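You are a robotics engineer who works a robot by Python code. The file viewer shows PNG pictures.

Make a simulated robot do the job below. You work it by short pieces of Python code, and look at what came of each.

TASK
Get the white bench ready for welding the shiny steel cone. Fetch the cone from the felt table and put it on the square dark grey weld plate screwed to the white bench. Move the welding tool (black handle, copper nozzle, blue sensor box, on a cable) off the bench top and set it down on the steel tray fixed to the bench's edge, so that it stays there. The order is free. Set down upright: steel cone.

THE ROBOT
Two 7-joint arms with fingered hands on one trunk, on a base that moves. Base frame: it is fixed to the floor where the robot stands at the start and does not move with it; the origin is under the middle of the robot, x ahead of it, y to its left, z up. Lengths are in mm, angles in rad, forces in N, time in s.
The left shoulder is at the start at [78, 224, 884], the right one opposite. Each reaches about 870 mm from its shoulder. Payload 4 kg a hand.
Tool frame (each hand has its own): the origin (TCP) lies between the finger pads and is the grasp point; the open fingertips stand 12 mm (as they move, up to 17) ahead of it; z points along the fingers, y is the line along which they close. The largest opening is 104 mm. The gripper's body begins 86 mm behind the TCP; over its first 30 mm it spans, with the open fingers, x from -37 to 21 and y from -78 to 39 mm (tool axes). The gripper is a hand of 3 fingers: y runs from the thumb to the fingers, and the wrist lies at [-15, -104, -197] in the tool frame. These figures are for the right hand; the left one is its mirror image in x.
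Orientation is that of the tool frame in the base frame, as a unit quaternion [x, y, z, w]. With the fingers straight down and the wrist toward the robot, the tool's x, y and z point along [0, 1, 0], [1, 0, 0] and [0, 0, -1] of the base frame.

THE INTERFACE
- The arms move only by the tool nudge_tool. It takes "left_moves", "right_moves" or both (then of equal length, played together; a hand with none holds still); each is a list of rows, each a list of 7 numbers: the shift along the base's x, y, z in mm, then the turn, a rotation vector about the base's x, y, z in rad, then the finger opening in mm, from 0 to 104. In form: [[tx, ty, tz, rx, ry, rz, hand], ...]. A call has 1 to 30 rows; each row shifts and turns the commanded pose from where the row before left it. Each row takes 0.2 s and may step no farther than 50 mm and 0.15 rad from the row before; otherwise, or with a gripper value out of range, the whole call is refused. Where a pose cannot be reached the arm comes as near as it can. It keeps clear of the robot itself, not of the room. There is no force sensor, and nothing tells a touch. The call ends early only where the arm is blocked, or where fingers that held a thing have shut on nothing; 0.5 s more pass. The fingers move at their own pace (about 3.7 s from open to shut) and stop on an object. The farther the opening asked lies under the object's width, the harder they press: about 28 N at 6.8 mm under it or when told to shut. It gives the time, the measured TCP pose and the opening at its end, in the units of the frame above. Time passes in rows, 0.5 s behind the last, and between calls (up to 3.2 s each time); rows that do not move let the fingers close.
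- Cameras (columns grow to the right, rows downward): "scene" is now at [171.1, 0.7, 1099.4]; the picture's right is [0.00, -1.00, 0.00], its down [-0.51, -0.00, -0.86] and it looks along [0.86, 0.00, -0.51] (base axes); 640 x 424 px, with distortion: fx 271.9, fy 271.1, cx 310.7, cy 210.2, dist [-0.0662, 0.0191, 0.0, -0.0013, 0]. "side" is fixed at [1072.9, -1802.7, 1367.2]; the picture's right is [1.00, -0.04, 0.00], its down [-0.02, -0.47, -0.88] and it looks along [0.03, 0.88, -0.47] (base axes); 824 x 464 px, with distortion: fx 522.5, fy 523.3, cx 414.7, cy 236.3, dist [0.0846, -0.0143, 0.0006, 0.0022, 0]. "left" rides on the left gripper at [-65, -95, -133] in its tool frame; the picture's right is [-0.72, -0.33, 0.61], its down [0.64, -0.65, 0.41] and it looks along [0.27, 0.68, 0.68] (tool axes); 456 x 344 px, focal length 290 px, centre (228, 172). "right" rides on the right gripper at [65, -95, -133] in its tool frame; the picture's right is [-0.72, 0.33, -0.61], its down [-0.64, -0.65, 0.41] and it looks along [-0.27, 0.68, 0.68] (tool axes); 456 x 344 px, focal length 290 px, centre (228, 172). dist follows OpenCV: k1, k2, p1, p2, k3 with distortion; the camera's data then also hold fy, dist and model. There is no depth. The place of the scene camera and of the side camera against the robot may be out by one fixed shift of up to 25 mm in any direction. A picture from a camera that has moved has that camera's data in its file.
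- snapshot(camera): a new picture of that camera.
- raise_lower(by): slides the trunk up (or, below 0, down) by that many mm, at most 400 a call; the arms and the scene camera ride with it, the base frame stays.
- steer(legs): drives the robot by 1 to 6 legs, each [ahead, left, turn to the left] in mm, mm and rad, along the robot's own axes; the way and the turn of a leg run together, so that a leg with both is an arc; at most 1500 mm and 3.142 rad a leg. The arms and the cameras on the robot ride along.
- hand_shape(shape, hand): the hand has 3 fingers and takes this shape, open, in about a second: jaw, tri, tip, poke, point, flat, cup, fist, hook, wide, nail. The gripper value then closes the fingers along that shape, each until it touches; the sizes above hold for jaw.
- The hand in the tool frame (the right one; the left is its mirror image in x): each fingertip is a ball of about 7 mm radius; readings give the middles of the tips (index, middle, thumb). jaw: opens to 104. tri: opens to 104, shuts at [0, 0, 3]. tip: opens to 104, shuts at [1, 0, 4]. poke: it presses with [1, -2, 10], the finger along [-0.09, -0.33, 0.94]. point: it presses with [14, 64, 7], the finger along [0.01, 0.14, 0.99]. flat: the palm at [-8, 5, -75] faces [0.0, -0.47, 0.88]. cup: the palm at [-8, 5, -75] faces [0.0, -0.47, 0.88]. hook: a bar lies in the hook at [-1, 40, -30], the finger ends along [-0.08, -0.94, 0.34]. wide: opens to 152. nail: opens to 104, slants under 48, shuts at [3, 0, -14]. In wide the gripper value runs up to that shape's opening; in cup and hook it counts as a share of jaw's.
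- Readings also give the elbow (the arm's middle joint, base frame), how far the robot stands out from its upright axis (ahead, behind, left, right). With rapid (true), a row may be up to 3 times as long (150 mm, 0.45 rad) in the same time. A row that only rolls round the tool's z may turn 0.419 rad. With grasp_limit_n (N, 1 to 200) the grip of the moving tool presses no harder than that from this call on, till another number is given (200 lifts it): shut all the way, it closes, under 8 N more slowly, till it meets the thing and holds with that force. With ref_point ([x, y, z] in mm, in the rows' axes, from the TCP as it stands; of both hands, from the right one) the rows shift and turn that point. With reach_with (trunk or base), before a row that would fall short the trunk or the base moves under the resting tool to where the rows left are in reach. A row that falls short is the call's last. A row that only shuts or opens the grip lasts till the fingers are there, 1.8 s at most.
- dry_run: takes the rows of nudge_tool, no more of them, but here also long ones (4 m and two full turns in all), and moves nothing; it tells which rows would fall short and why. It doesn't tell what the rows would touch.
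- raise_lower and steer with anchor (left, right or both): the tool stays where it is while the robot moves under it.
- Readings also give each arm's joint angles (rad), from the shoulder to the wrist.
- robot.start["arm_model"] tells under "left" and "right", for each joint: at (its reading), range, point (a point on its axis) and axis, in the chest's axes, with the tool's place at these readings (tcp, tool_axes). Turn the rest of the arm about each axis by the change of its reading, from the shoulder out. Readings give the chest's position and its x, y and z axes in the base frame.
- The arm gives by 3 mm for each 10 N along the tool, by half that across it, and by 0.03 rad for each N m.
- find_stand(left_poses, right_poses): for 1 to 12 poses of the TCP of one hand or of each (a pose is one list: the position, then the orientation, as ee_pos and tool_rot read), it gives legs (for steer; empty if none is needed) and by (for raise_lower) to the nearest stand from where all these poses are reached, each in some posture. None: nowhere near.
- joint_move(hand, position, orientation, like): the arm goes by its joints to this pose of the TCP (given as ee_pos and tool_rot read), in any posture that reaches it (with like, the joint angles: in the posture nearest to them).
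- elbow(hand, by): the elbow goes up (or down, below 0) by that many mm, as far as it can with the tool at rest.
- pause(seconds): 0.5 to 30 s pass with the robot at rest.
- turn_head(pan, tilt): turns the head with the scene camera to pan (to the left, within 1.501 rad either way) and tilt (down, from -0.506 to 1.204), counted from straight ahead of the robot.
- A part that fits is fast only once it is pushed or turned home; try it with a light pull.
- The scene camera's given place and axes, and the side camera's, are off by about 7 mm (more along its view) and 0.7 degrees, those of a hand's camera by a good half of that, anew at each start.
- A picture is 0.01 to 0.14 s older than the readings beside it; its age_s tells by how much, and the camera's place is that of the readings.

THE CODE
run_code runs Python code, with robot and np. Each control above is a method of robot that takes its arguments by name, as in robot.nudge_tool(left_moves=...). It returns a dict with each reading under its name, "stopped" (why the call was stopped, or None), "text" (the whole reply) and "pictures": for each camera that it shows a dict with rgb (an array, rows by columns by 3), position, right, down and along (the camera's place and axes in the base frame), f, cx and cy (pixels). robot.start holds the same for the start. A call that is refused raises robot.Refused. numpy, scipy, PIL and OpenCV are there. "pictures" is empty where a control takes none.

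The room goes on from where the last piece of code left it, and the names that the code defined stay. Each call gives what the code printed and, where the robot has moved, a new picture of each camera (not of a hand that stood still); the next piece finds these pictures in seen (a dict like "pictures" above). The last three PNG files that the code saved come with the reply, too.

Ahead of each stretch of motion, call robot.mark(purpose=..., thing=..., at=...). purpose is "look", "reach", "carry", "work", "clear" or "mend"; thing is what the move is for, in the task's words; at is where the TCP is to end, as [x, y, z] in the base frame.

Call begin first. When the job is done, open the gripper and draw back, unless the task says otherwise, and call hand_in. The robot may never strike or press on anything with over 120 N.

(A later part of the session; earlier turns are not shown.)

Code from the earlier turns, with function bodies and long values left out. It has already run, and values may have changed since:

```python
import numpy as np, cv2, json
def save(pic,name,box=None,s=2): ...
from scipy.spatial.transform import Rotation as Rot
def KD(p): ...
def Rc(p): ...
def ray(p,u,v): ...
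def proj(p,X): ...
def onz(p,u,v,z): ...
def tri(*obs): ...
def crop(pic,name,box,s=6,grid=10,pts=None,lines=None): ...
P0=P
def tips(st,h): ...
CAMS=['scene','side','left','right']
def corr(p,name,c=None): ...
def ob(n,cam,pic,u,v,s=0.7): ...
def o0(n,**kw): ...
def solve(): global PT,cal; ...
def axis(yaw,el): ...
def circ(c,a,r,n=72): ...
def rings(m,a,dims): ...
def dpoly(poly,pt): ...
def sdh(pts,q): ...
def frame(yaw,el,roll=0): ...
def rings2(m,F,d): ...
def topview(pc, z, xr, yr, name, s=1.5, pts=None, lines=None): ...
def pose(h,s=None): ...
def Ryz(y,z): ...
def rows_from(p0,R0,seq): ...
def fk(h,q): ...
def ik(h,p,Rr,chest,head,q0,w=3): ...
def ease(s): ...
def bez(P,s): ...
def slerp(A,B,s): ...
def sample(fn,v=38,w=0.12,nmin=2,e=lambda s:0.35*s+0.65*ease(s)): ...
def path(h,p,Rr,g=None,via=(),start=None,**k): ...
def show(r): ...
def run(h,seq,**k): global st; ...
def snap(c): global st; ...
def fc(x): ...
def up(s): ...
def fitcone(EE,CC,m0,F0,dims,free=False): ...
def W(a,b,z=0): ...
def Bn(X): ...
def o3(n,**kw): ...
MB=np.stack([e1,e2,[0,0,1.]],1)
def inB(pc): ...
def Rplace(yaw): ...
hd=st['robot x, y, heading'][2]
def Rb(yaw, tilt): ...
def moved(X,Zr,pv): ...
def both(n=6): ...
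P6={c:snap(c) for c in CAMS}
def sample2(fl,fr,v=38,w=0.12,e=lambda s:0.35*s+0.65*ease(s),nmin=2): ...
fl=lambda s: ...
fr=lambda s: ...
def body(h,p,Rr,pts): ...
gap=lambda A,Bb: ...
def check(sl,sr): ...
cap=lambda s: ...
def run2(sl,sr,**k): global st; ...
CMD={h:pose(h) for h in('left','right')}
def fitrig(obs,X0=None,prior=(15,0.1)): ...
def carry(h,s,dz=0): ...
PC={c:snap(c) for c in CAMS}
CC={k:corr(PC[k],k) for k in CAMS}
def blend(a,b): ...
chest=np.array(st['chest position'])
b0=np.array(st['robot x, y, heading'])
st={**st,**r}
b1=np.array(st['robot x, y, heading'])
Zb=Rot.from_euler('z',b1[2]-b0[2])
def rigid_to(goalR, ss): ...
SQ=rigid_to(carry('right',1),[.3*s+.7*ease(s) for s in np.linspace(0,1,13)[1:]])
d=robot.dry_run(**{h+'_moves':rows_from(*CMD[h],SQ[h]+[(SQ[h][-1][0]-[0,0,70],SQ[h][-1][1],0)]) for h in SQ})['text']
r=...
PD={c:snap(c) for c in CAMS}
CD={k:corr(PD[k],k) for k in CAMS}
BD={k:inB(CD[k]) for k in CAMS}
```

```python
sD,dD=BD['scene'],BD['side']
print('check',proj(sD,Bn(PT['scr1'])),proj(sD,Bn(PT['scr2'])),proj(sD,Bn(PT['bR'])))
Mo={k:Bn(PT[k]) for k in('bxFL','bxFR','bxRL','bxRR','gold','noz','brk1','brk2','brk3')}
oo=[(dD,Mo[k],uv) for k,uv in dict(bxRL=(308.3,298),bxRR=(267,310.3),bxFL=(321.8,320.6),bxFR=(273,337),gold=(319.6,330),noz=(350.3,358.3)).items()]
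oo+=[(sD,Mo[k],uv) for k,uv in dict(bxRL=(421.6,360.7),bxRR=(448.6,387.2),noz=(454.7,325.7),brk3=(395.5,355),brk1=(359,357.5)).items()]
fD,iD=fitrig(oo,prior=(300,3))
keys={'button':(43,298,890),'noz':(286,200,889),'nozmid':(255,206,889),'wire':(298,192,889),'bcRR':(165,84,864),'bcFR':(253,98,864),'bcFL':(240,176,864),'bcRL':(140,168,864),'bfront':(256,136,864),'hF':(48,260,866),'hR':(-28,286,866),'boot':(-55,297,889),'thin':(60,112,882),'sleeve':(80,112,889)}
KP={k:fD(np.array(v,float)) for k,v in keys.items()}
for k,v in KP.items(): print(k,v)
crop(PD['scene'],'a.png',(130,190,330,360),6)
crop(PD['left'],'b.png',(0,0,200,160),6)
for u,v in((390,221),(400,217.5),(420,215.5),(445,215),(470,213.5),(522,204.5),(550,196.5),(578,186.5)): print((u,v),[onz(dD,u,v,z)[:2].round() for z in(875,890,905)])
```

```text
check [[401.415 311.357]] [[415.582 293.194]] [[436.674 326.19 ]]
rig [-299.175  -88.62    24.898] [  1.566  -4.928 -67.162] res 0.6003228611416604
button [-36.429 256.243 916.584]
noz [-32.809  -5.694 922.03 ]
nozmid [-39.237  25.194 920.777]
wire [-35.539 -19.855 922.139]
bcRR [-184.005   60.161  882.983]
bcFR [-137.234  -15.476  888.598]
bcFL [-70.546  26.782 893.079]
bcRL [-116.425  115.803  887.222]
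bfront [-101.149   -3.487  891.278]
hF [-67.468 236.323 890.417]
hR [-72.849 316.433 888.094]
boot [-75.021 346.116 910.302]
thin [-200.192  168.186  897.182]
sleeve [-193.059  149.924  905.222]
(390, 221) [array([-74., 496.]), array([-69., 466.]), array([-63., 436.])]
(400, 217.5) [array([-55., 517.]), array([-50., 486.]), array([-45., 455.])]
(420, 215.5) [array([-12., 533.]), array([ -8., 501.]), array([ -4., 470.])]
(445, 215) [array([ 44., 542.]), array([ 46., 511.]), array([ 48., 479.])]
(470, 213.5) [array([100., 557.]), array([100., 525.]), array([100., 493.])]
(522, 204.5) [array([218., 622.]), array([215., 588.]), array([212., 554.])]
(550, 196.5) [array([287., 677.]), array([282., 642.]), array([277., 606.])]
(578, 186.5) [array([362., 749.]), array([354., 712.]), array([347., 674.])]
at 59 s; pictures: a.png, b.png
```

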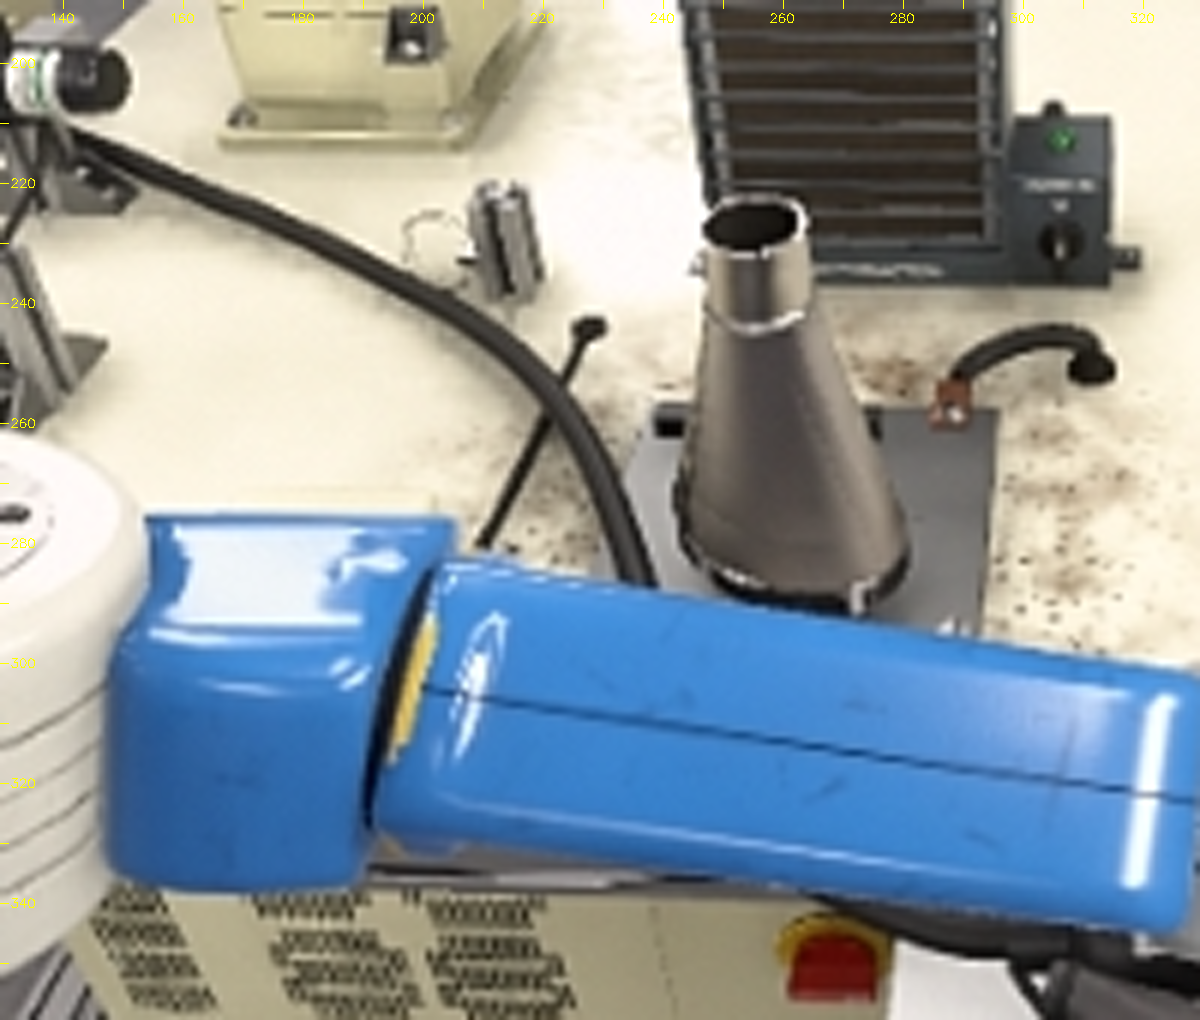

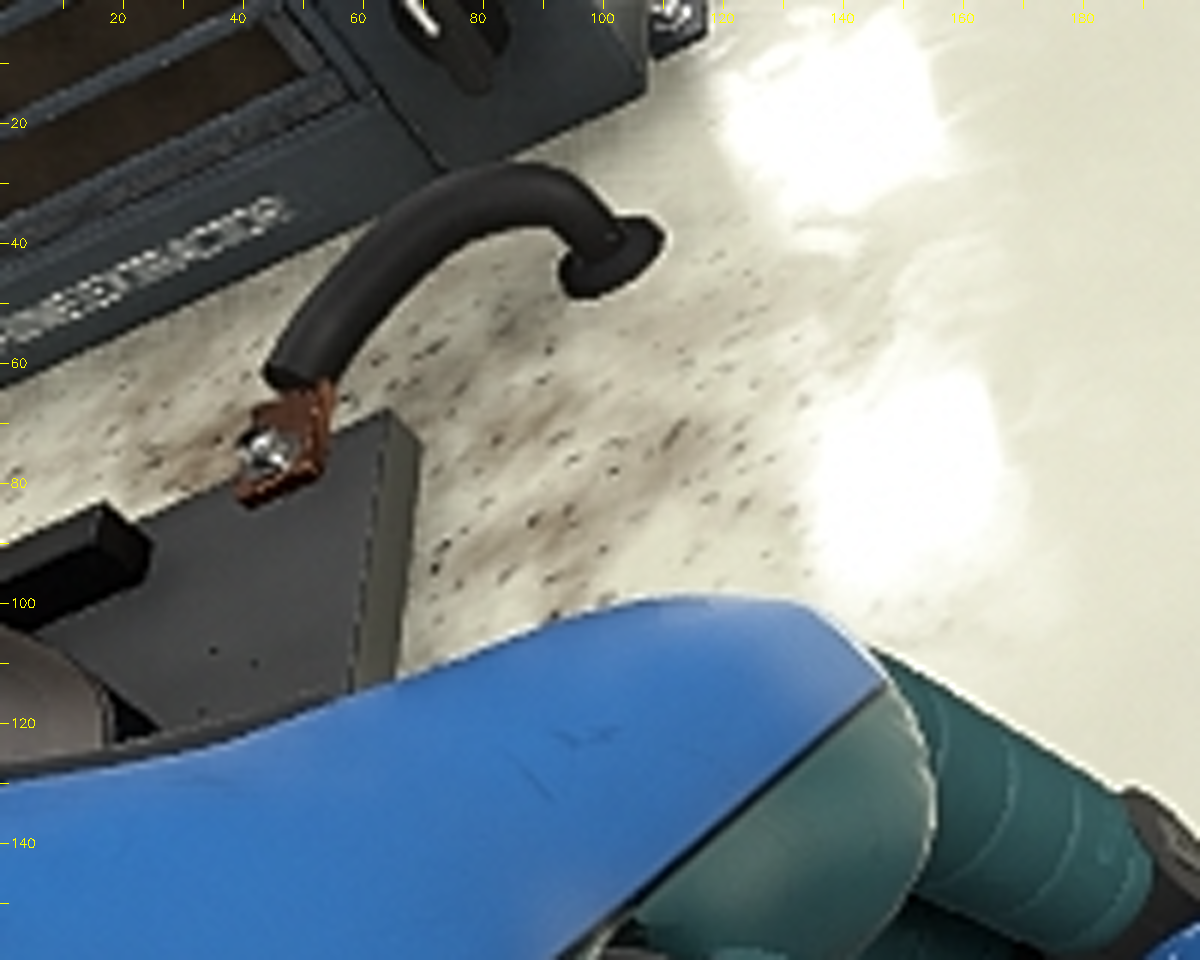

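```python
upv=fD(np.array([100,200,900.]))-fD(np.array([100,200,899.]))
Rl=Rot.from_euler('z',np.radians(5))*Rot.from_rotvec(np.cross(upv,[0,0,1.]))
c0=np.array([-120,100,912.]);sh=np.array([7,-5,0.])
K2={k:Rl.apply(v-c0)+c0+sh for k,v in KP.items()}
dz=815-K2['bcRL'][2];print(dz)
for k,v in K2.items(): print(k,v+[0,0,dz])
rvw=MB@Rl.as_rotvec();cw=W(*c0)
prof=[(.15,.02),(.45,.08),(.75,.2),(.93,.36),(1,.53),(1,.69),(1,.82),(1,.91),(1,.96),(1,.985)]
SQ={h:[(Rot.from_rotvec(rvw*s).apply(CMD[h][0]-cw)+cw+MB@sh*s+[0,0,dz*t],Rot.from_rotvec(rvw*s)*CMD[h][1],0) for s,t in prof] for h in CMD}
d=robot.dry_run(**{h+'_moves':rows_from(*CMD[h],SQ[h]) for h in SQ})['text'];print(d)
if 'every row' in d:
    robot.mark(purpose='carry',thing='welding tool',at=list(map(float,SQ['right'][-1][0])))
    r=run2(SQ['left'],SQ['right'])
PE={c:snap(c) for c in CAMS};CE={k:corr(PE[k],k) for k in CAMS};BE={k:inB(CE[k]) for k in CAMS}
crop(PE['side'],'a.png',(220,200,470,450),5)
crop(PE['scene'],'b.png',(250,290,520,424),6)
```

```text
-72.38947113020299
button [-43.114 257.884 841.004]
noz [-16.493  -2.777 840.012]
nozmid [-25.641  27.444 840.01 ]
wire [-17.974 -17.123 840.012]
bcRR [-175.53    50.169  814.995]
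bcFR [-122.11   -21.149  815.002]
bcFL [-59.172  26.723 815.007]
bcRL [-112.88   111.455  815.   ]
bfront [-87.095  -6.083 815.005]
hF [-74.396 235.741 817.001]
hR [-86.836 315.096 816.999]
boot [-89.698 344.11  839.998]
thin [-199.725  156.111  832.99 ]
sleeve [-190.4    138.419  839.992]
every row is in reach
left fingertips at the last pose, as now bent (base frame): [[1038.0, -1057.0, 834.0], [1036.0, -1040.0, 829.0], [980.0, -1051.0, 844.0]]
right fingertips at the last pose, as now bent (base frame): [[984.0, -1186.0, 846.0], [990.0, -1199.0, 853.0], [910.0, -1228.0, 856.0]]
left err [1.934 4.173 9.457] [-0.986 -0.39   0.118] tips [[-47.4, 197.4, 839.0], [-52.5, 213.7, 833.1], [-104.3, 197.6, 847.7]]
right err [-3.499  3.942  5.765] [ 0.063 -1.343 -1.271] tips [[-82.1, 63.7, 853.2], [-74.0, 51.8, 859.6], [-150.4, 12.7, 858.3]]
stopped None t 61.8
  left_ee_pos [1014.0, -1050.9, 846.3]
  left_tool_rot [0.664, 0.723, -0.183, 0.048]
  left_grip_width 36.2
  left_fingertips [[-7.1, 28.0, 4.2], [11.0, 27.7, 4.5], [5.5, -28.2, 2.7]]
  left_joint angles [1.239, 0.363, -1.527, 1.569, 0.721, -1.131, 2.035]
  left_elbow [937.3, -670.9, 1145.8]
  right_ee_pos [944.8, -1206.7, 861.2]
  right_tool_rot [0.518, 0.834, -0.116, 0.152]
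  right_grip_width 66.5
  right_fingertips [[5.1, 46.8, 4.8], [-10.7, 46.3, 4.2], [2.3, -38.5, 3.7]]
  right_joint angles [0.038, 0.962, -0.372, 2.168, 0.489, -1.089, 0.037]
  right_elbow [543.7, -1339.9, 1041.6]
  left joints allow a turn about the tool's z of [2.618, -1.571]
  right joints allow a turn about the tool's z of [1.92, -3.142]
  robot x, y, heading [512.3, -847.0, -0.155]
  chest position [513.6, -848.5, 1229.5]
  head pan, tilt [0.002, 0.536]
at 62 s; pictures: scene, right, left, side, a.png, b.png
```

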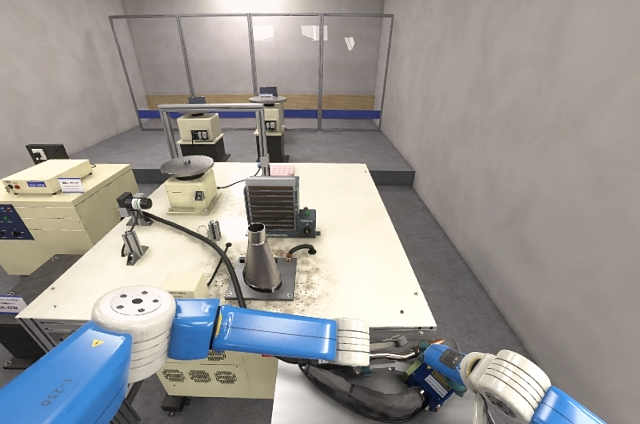

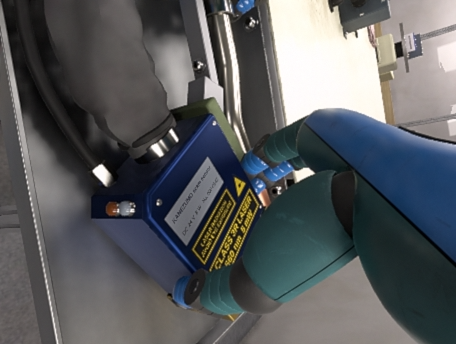

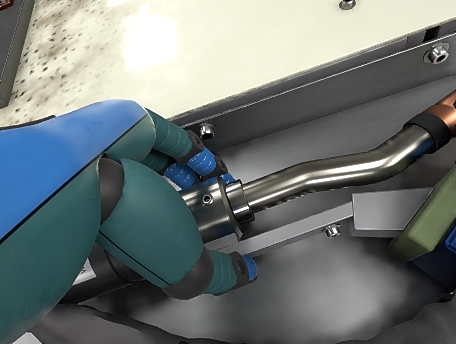

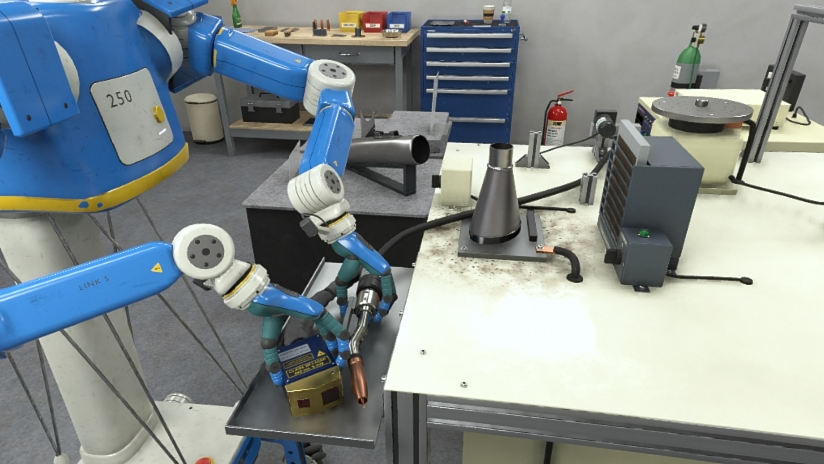

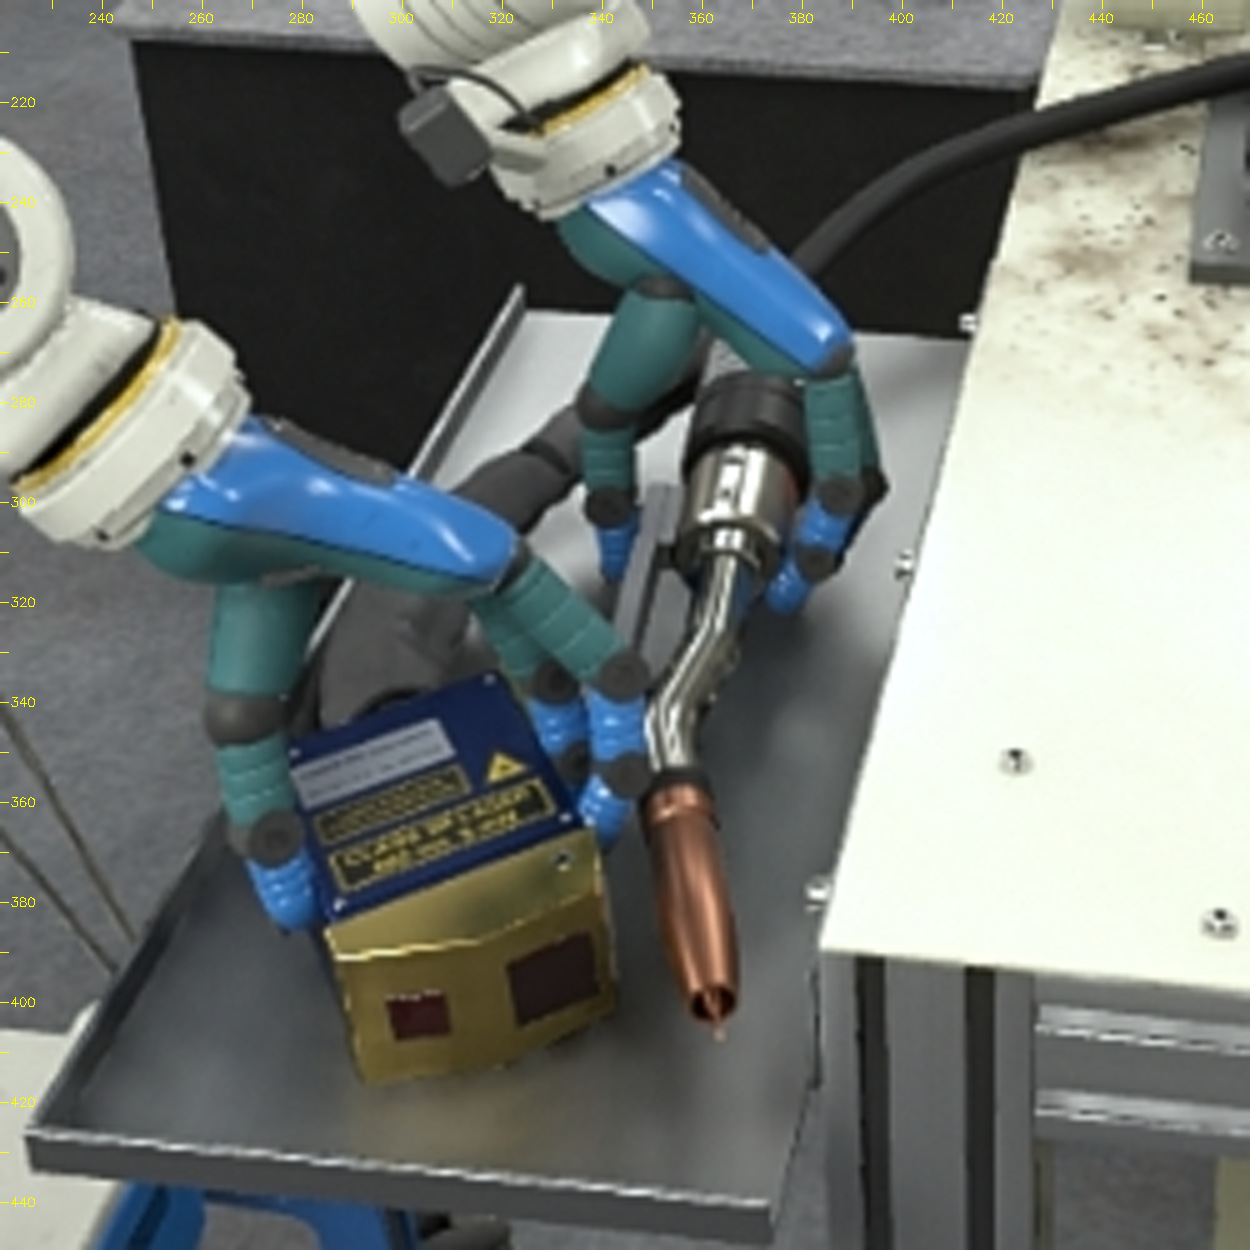

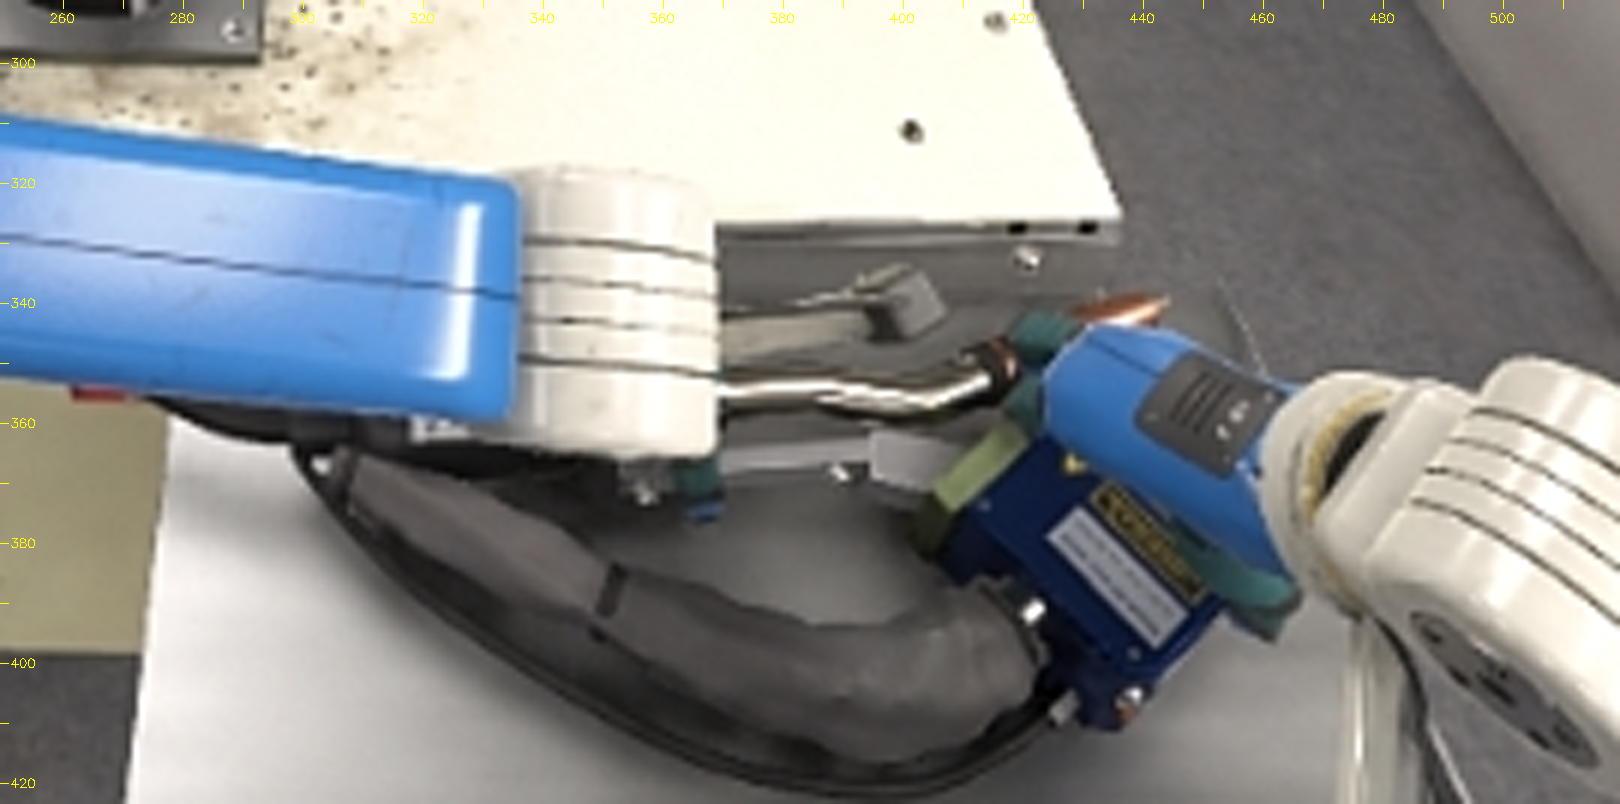

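```python
sE,dE=BE['scene'],BE['side']
oo=[(dE,Mo[k],uv) for k,uv in dict(bxRL=(317.6,335.5),bxRR=(278.6,350),bxFL=(332.8,363),bxFR=(287.4,380.6),gold=(332,371.7),noz=(362,400.2)).items()]
oo+=[(sE,Mo[k],uv) for k,uv in dict(bxRL=(413.6,373.5),bxRR=(438.5,398.3),noz=(442.3,340.3),brk3=(389.5,368.3)).items()]
fE,iE=fitrig(oo,prior=(300,3))
for k,v in keys.items(): print(k,fE(np.array(v,float)))
crop(PE['right'],'a.png',(0,0,330,344),3.5)
crop(PE['scene'],'b.png',(170,200,330,330),6)
```

```text
rig [-302.987  -98.092  -45.757] [  3.565  -2.496 -65.215] res 0.3248504385962738
button [-33.617 258.662 854.37 ]
noz [-20.578  -2.93  847.06 ]
nozmid [-28.122  27.729 847.398]
wire [-22.8   -17.17  846.521]
bcRR [-174.637   59.178  813.435]
bcFR [-125.115  -14.889  814.702]
bcFL [-59.912  29.502 820.264]
bcRL [-109.023  116.974  819.392]
bfront [-89.442  -1.739 817.44 ]
hF [-64.346 238.903 827.718]
hR [-72.615 318.784 829.359]
boot [-75.485 347.27  853.009]
thin [-194.431  165.738  833.086]
sleeve [-186.523  147.384  840.127]
at 62 s; pictures: a.png, b.png
```

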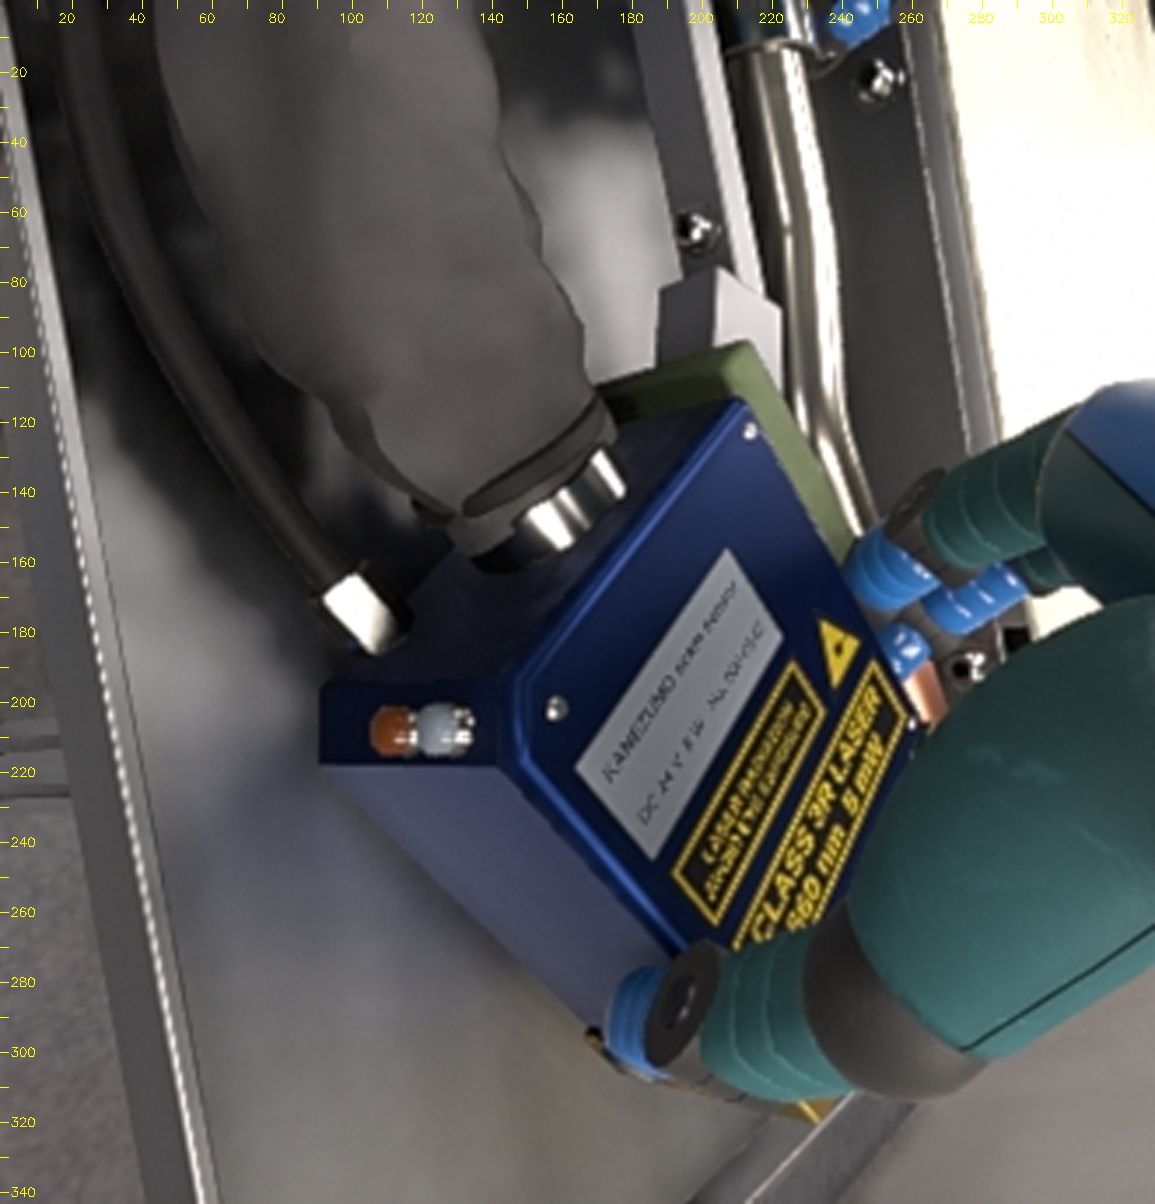

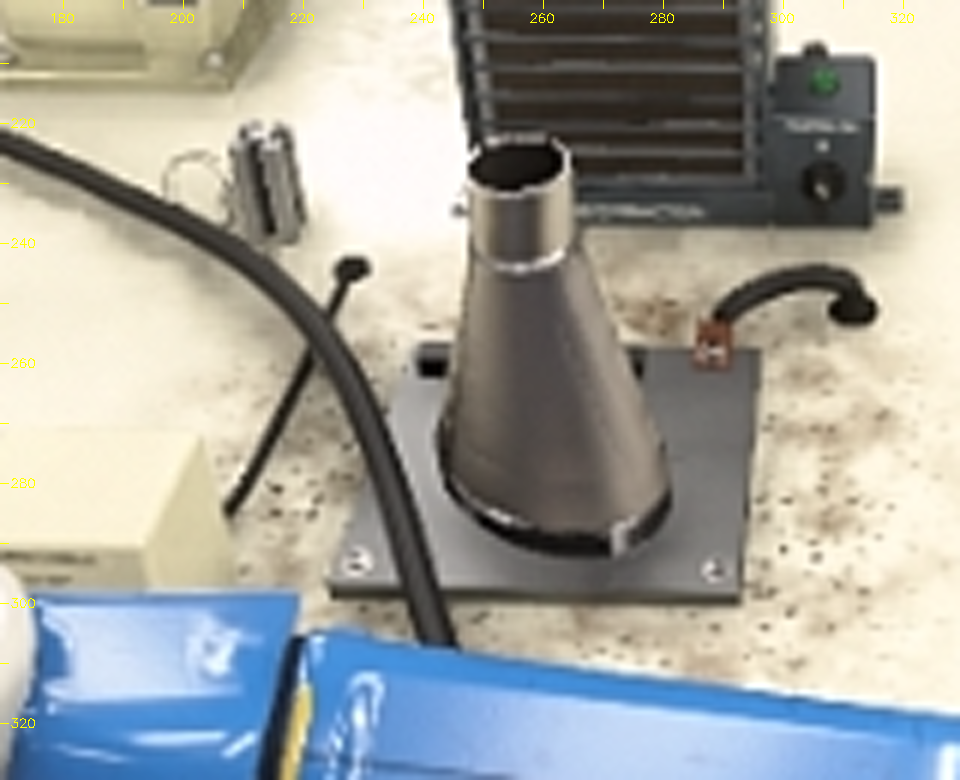

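```python
p0,R0=CMD['left']
robot.mark(purpose='clear',thing='welding tool',at=list(map(float,W(-130,330,1020))))
r=run('left',[(p0,R0,64)])
PF={c:snap(c) for c in CAMS};CF={k:corr(PF[k],k) for k in CAMS};BF={k:inB(CF[k]) for k in CAMS}
print(MB.T@(pose('right')[0]-CMD['right'][0]))
crop(PF['side'],'a.png',(220,200,470,450),5)
crop(PF['scene'],'b.png',(250,290,520,424),6)
```

```text
left rows 1 err [2.389 4.001 5.957] [-0.914 -0.512 -0.12 ]
stopped None t 63.3
  left_ee_pos [1013.8, -1050.7, 842.8]
  left_tool_rot [0.666, 0.722, -0.182, 0.048]
  left_grip_width 65.5
  left_fingertips [[-5.0, 39.2, 4.2], [10.9, 39.6, 3.4], [-0.3, -39.3, 2.5]]
  left_joint angles [1.237, 0.361, -1.531, 1.564, 0.716, -1.126, 2.03]
  left_elbow [937.0, -670.9, 1143.5]
  right_ee_pos [944.7, -1206.6, 861.1]
  right_tool_rot [0.52, 0.833, -0.117, 0.151]
  right_grip_width 66.5
  right_fingertips [[5.1, 46.8, 4.8], [-10.7, 46.3, 4.2], [1.2, -38.8, 3.6]]
  right_joint angles [0.038, 0.96, -0.372, 2.166, 0.489, -1.089, 0.038]
  right_elbow [543.7, -1339.9, 1041.6]
  left joints allow a turn about the tool's z of [2.618, -1.571]
  robot x, y, heading [512.3, -847.0, -0.155]
  chest position [513.1, -848.1, 1230.9]
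  head pan, tilt [0.002, 0.536]
[-3.614  4.024  5.665]
at 63 s; pictures: scene, left, side, a.png, b.png
```

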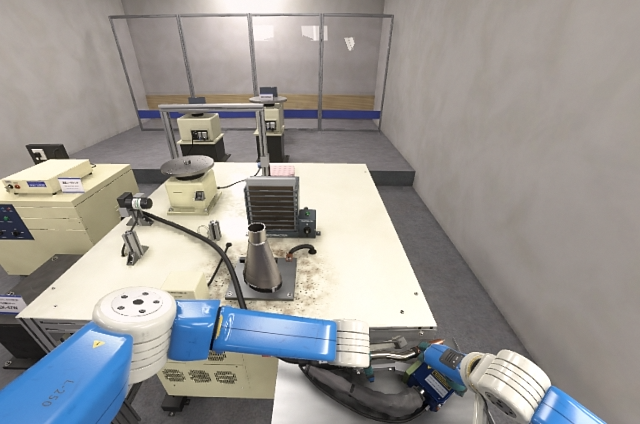

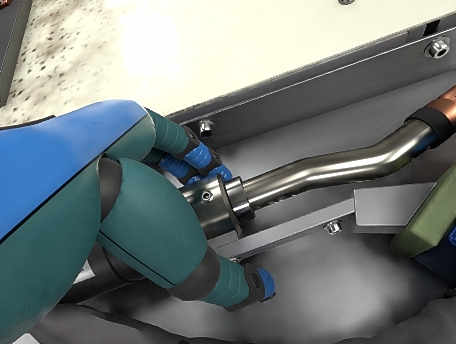

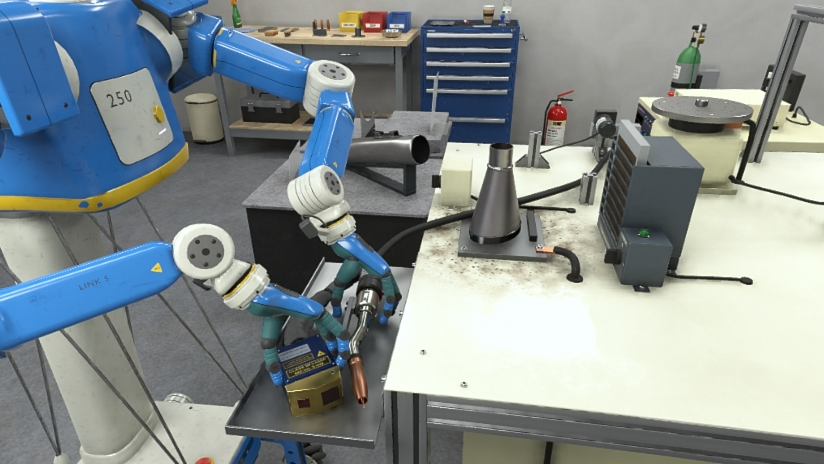

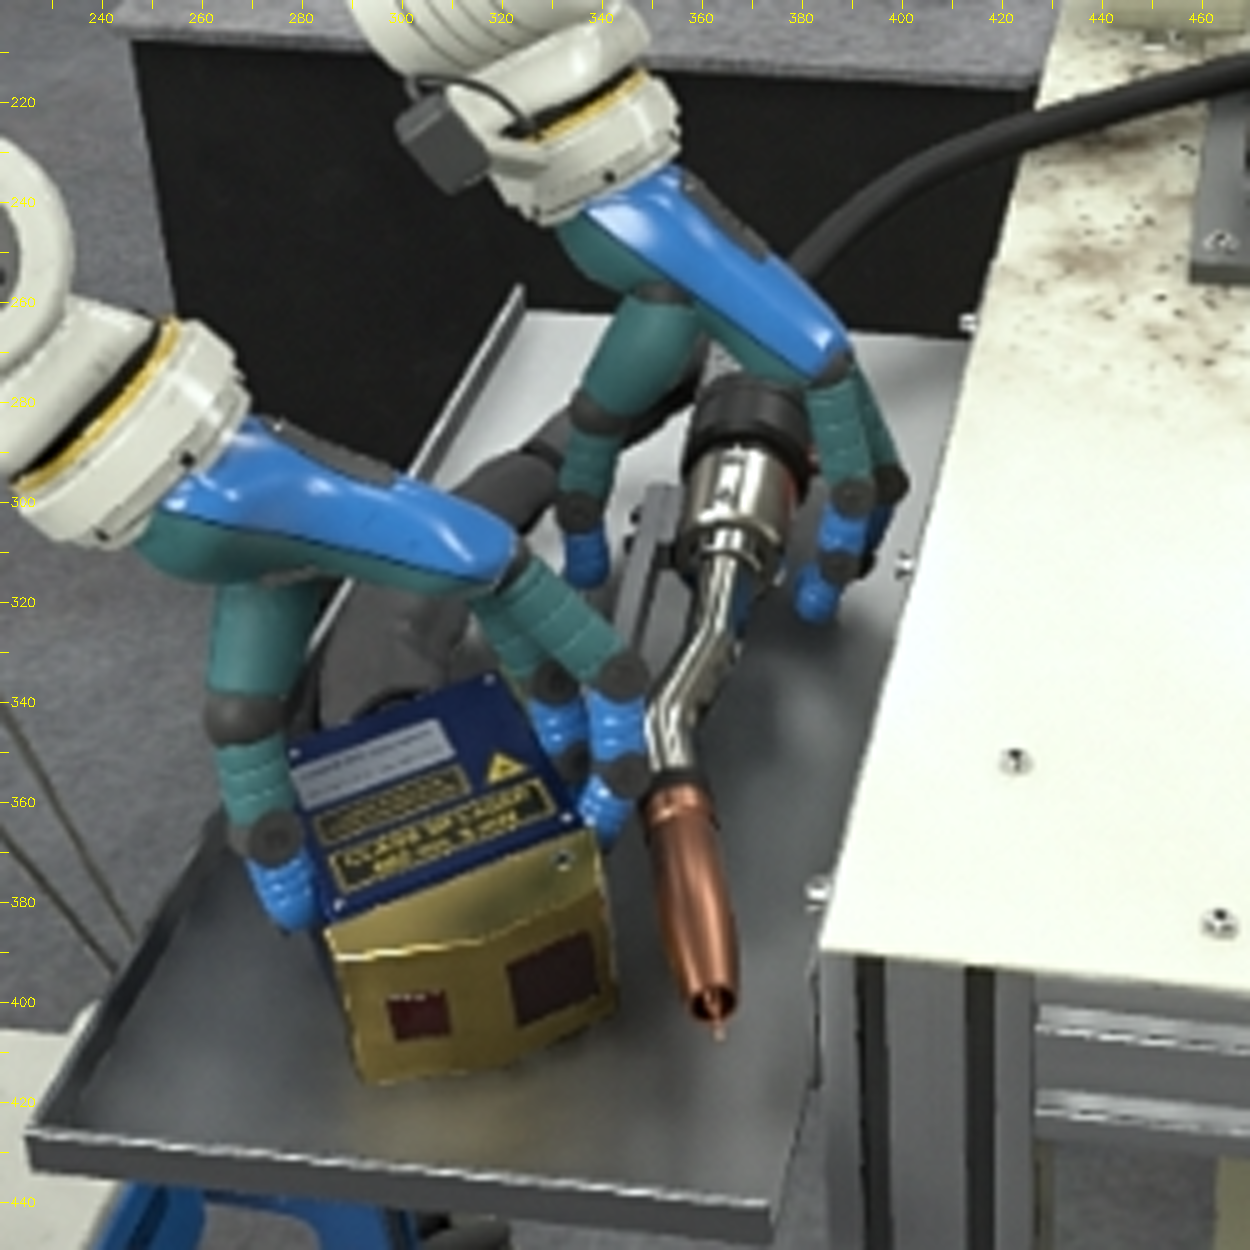

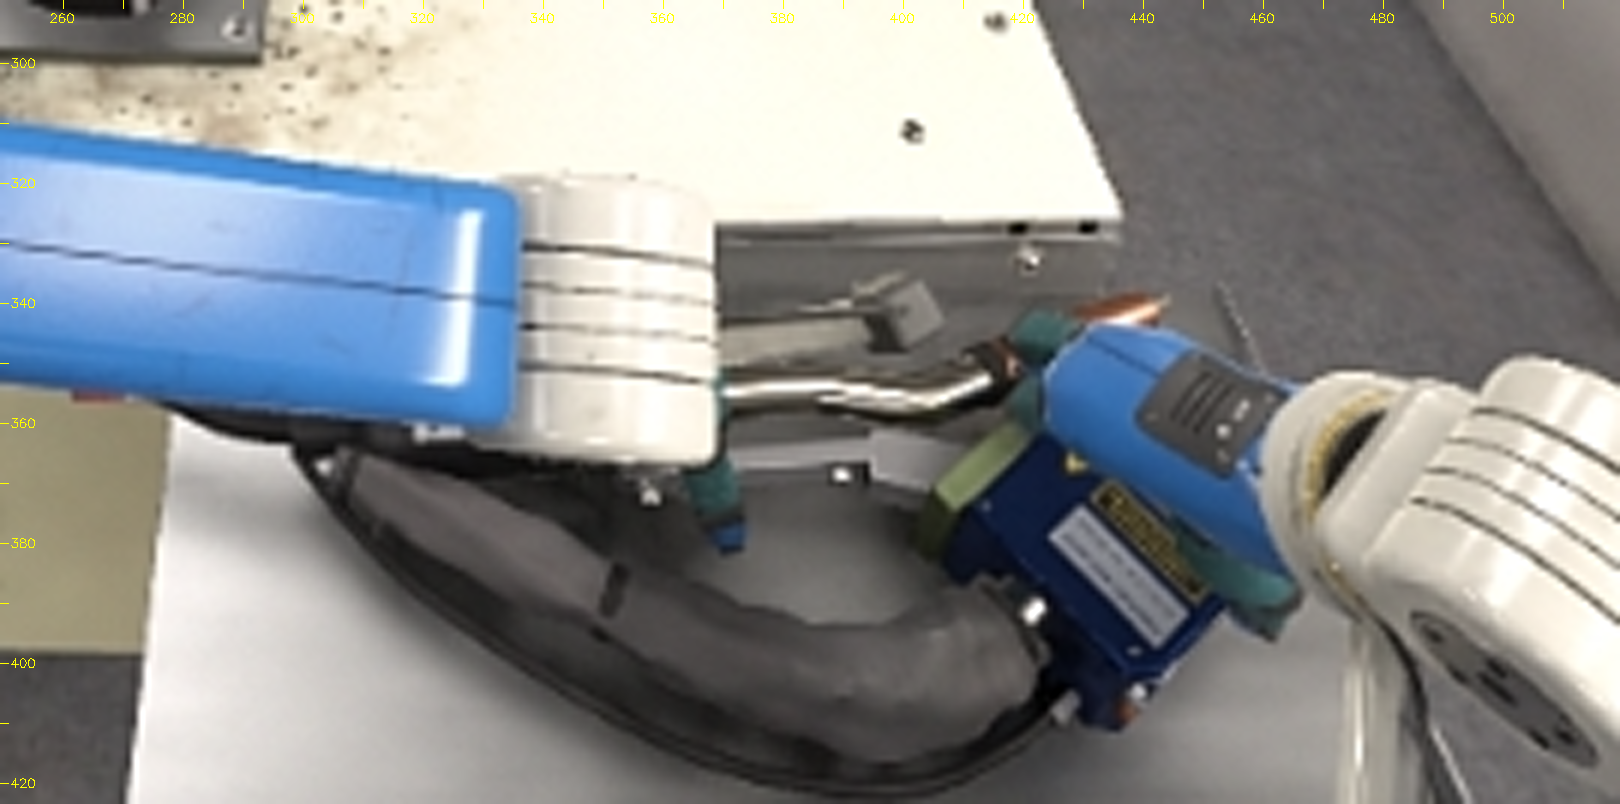

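```python
l0,r0=CMD['left'],CMD['right']
endL=l0[0]+MB@np.array([-40,130,170.]);endR=r0[0]+MB@np.array([10,-110,150.])
fl=lambda s:(bez([l0[0],l0[0]+[0,0,60],l0[0]+[0,0,140],endL],s),l0[1],64)
fr=lambda s:(bez([r0[0],r0[0]+[0,0,55],r0[0]+[0,0,105],endR],s),slerp(r0[1],Rb(40,0),max(0,(s-.3)/.7)**1.5),96)
sl,sr=sample2(fl,fr,v=38,w=.12,e=lambda s:.15*s+.85*ease(s))
d=robot.dry_run(left_moves=rows_from(*l0,sl),right_moves=rows_from(*r0,sr))['text'];print(len(sl),d)
if 'every row' in d:
    robot.mark(purpose='clear',thing='welding tool',at=list(map(float,endR)))
    r=run2([(l0[0],l0[1],64)]+sl,[(r0[0],r0[1],96)]+sr)
```

```text
10 every row is in reach
left fingertips at the last pose, as now bent (base frame): [[1032.0, -921.0, 1001.0], [1031.0, -905.0, 997.0], [954.0, -919.0, 1016.0]]
right fingertips at the last pose, as now bent (base frame): [[975.0, -1292.0, 1000.0], [982.0, -1307.0, 1001.0], [902.0, -1338.0, 1002.0]]
left err [-0.249  4.738  5.657] [-0.769 -0.187 -0.186] tips [[-79.4, 332.0, 1002.1], [-83.7, 346.9, 997.5], [-155.6, 320.8, 1018.3]]
right err [-3.815  0.298  0.665] [-0.697  0.398 -1.43 ] tips [[-69.3, -39.5, 1001.6], [-59.2, -53.3, 1001.7], [-152.2, -114.3, 1005.1]]
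stopped None t 67.6
  left_ee_pos [993.7, -915.2, 1012.5]
  left_tool_rot [0.666, 0.722, -0.183, 0.045]
  left_grip_width 65.0
  left_fingertips [[-5.0, 39.2, 4.2], [11.2, 39.1, 3.8], [-0.3, -39.3, 2.5]]
  left_joint angles [1.388, 0.918, -1.342, 2.176, 1.011, -1.293, 1.981]
  left_elbow [931.8, -524.0, 1252.2]
  right_ee_pos [935.8, -1320.4, 1006.1]
  right_tool_rot [0.506, 0.862, -0.007, 0.0]
  right_grip_width 93.6
  right_fingertips [[6.5, 55.6, 3.8], [-10.6, 54.9, 3.8], [-0.3, -55.8, 1.7]]
  right_joint angles [0.059, 1.239, 0.122, 1.873, 1.538, -1.243, -0.407]
  right_elbow [537.8, -1385.9, 1129.0]
  left joints allow a turn about the tool's z of [1.047, -2.094]
  right joints allow a turn about the tool's z of [2.967, -2.793]
  robot x, y, heading [512.3, -847.0, -0.155]
  chest position [514.2, -848.7, 1228.4]
  head pan, tilt [0.002, 0.536]
at 68 s; pictures: scene, right, left, side
```

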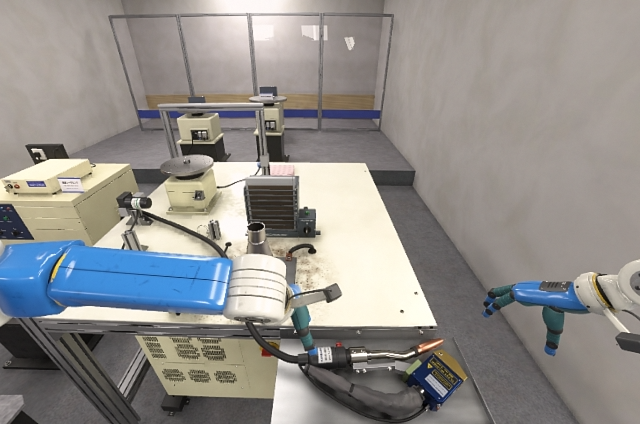

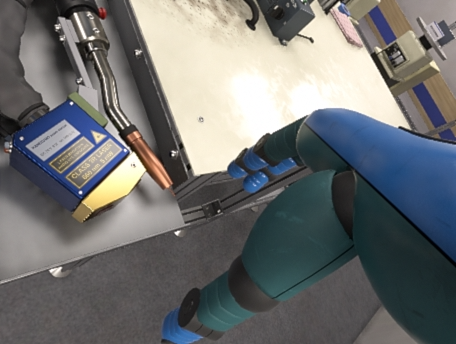

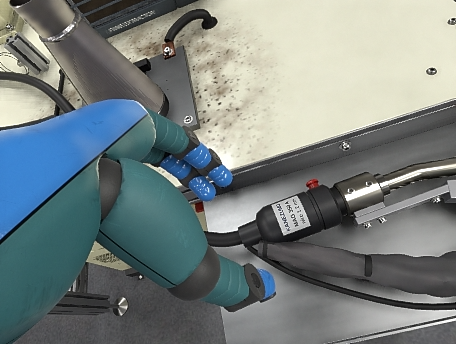

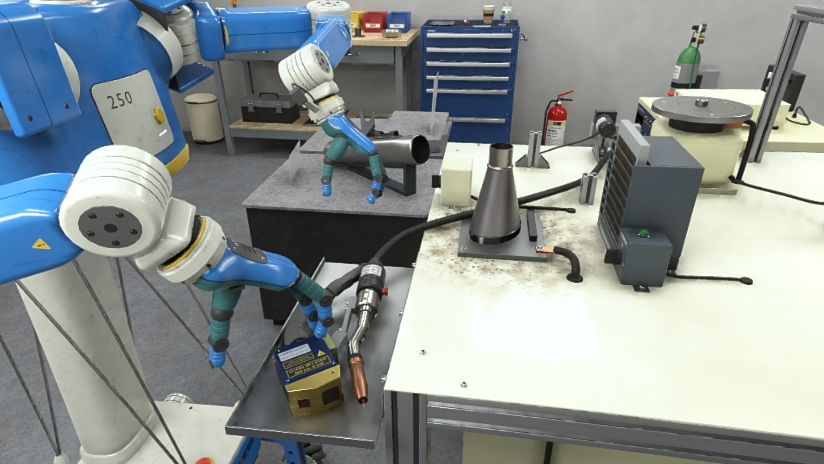

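```python
A=snap('side');r=robot.pause(seconds=3);Bq=snap('side')
def shift(a,b,box):
    g=lambda p:cv2.cvtColor(np.asarray(p['rgb']).astype('uint8'),cv2.COLOR_RGB2GRAY)[box[1]:box[3],box[0]:box[2]].astype('f4')
    w=np.eye(2,3,dtype='f4');cc,w=cv2.findTransformECC(g(a),g(b),w,cv2.MOTION_TRANSLATION);return w[:,2],round(cc,3)
print('box',shift(A,Bq,(280,345,372,420)),'handle',shift(A,Bq,(350,260,395,340)),'since release',shift(PF['side'],Bq,(292,372,372,420)))
print('cone since placing',shift(P6['side'],Bq,(485,145,516,182)),shift(P6['side'],Bq,(470,224,524,246)))
print('sign',shift(P0['side'],Bq,(284,142,297,184)),'pipe',shift(P0['side'],Bq,(395,132,432,198)),'knob',shift(P0['side'],Bq,(428,168,446,194)))
crop(Bq,'a.png',(215,120,680,455),3,grid=0)
```

```text
box (array([-0.005, -0.004], dtype=float32), 1.0) handle (array([ 0.001, -0.001], dtype=float32), 1.0) since release (array([ 0.154, -0.081], dtype=float32), 0.824)
cone since placing (array([-0.018, -0.057], dtype=float32), 0.989) (array([-0.161,  0.199], dtype=float32), 0.968)
sign (array([-0.158,  0.256], dtype=float32), 0.991) pipe (array([-0.01 ,  0.027], dtype=float32), 0.998) knob (array([ 0.031, -0.094], dtype=float32), 0.99)
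at 71 s; pictures: scene, side, a.png
```

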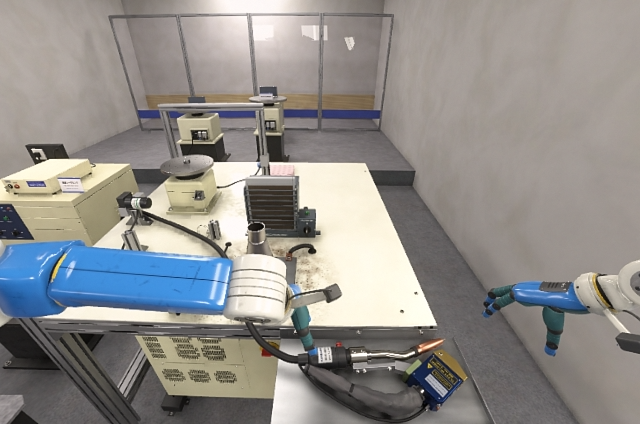

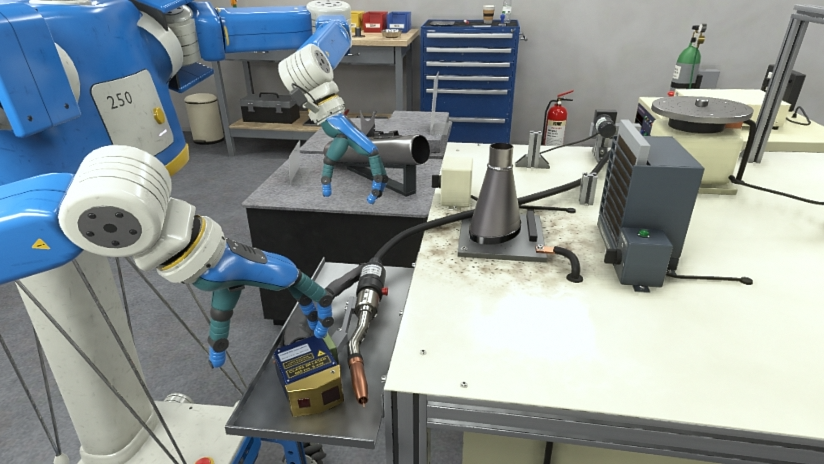

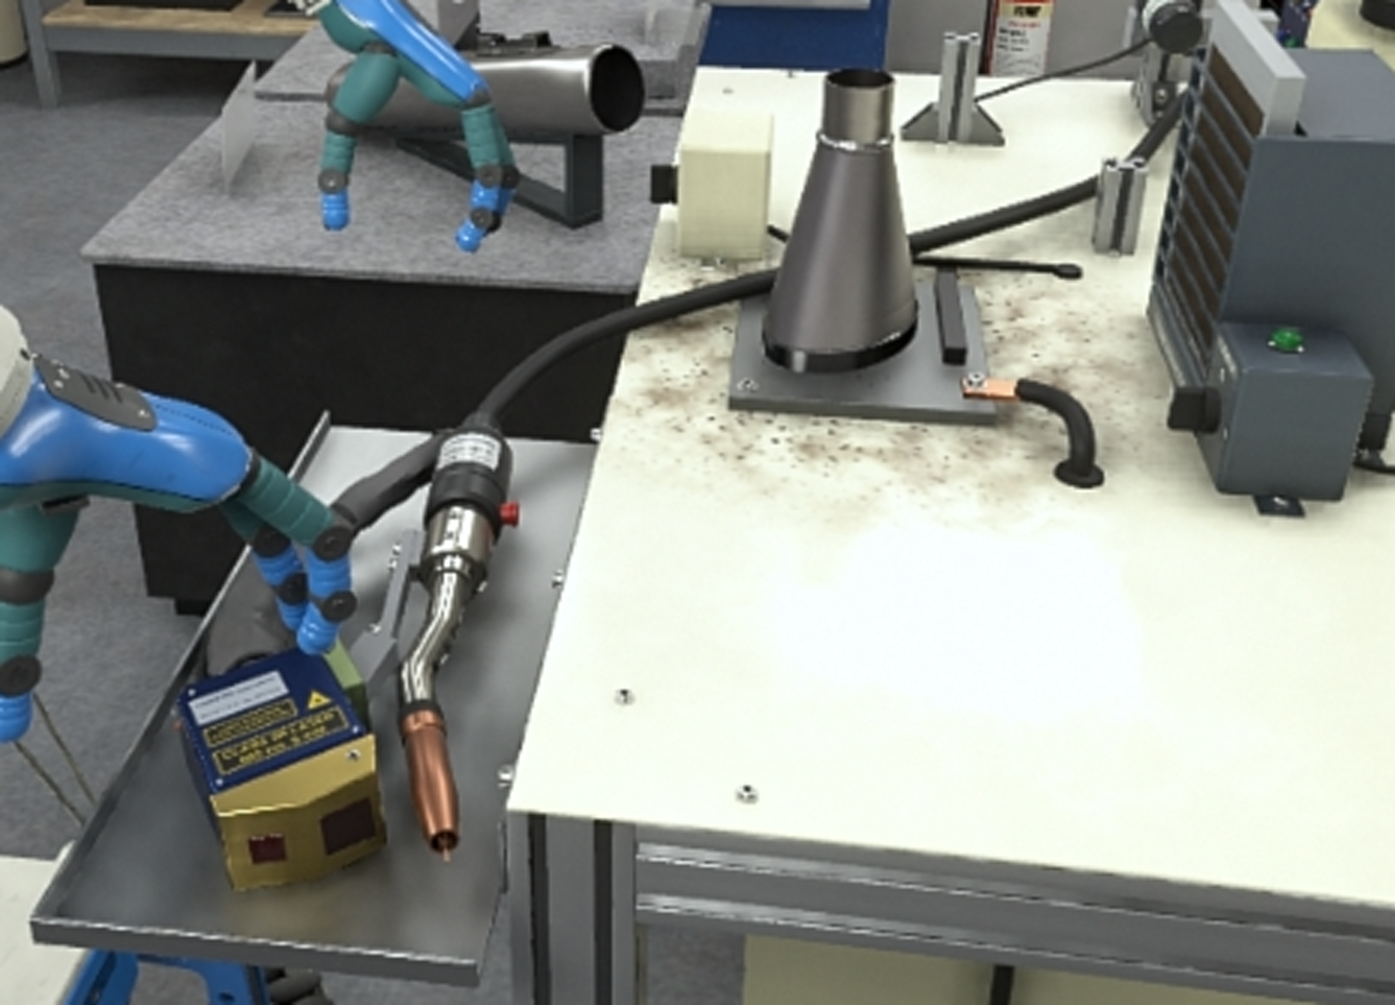

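Request:
hand_in()

```text
Handed in.
```

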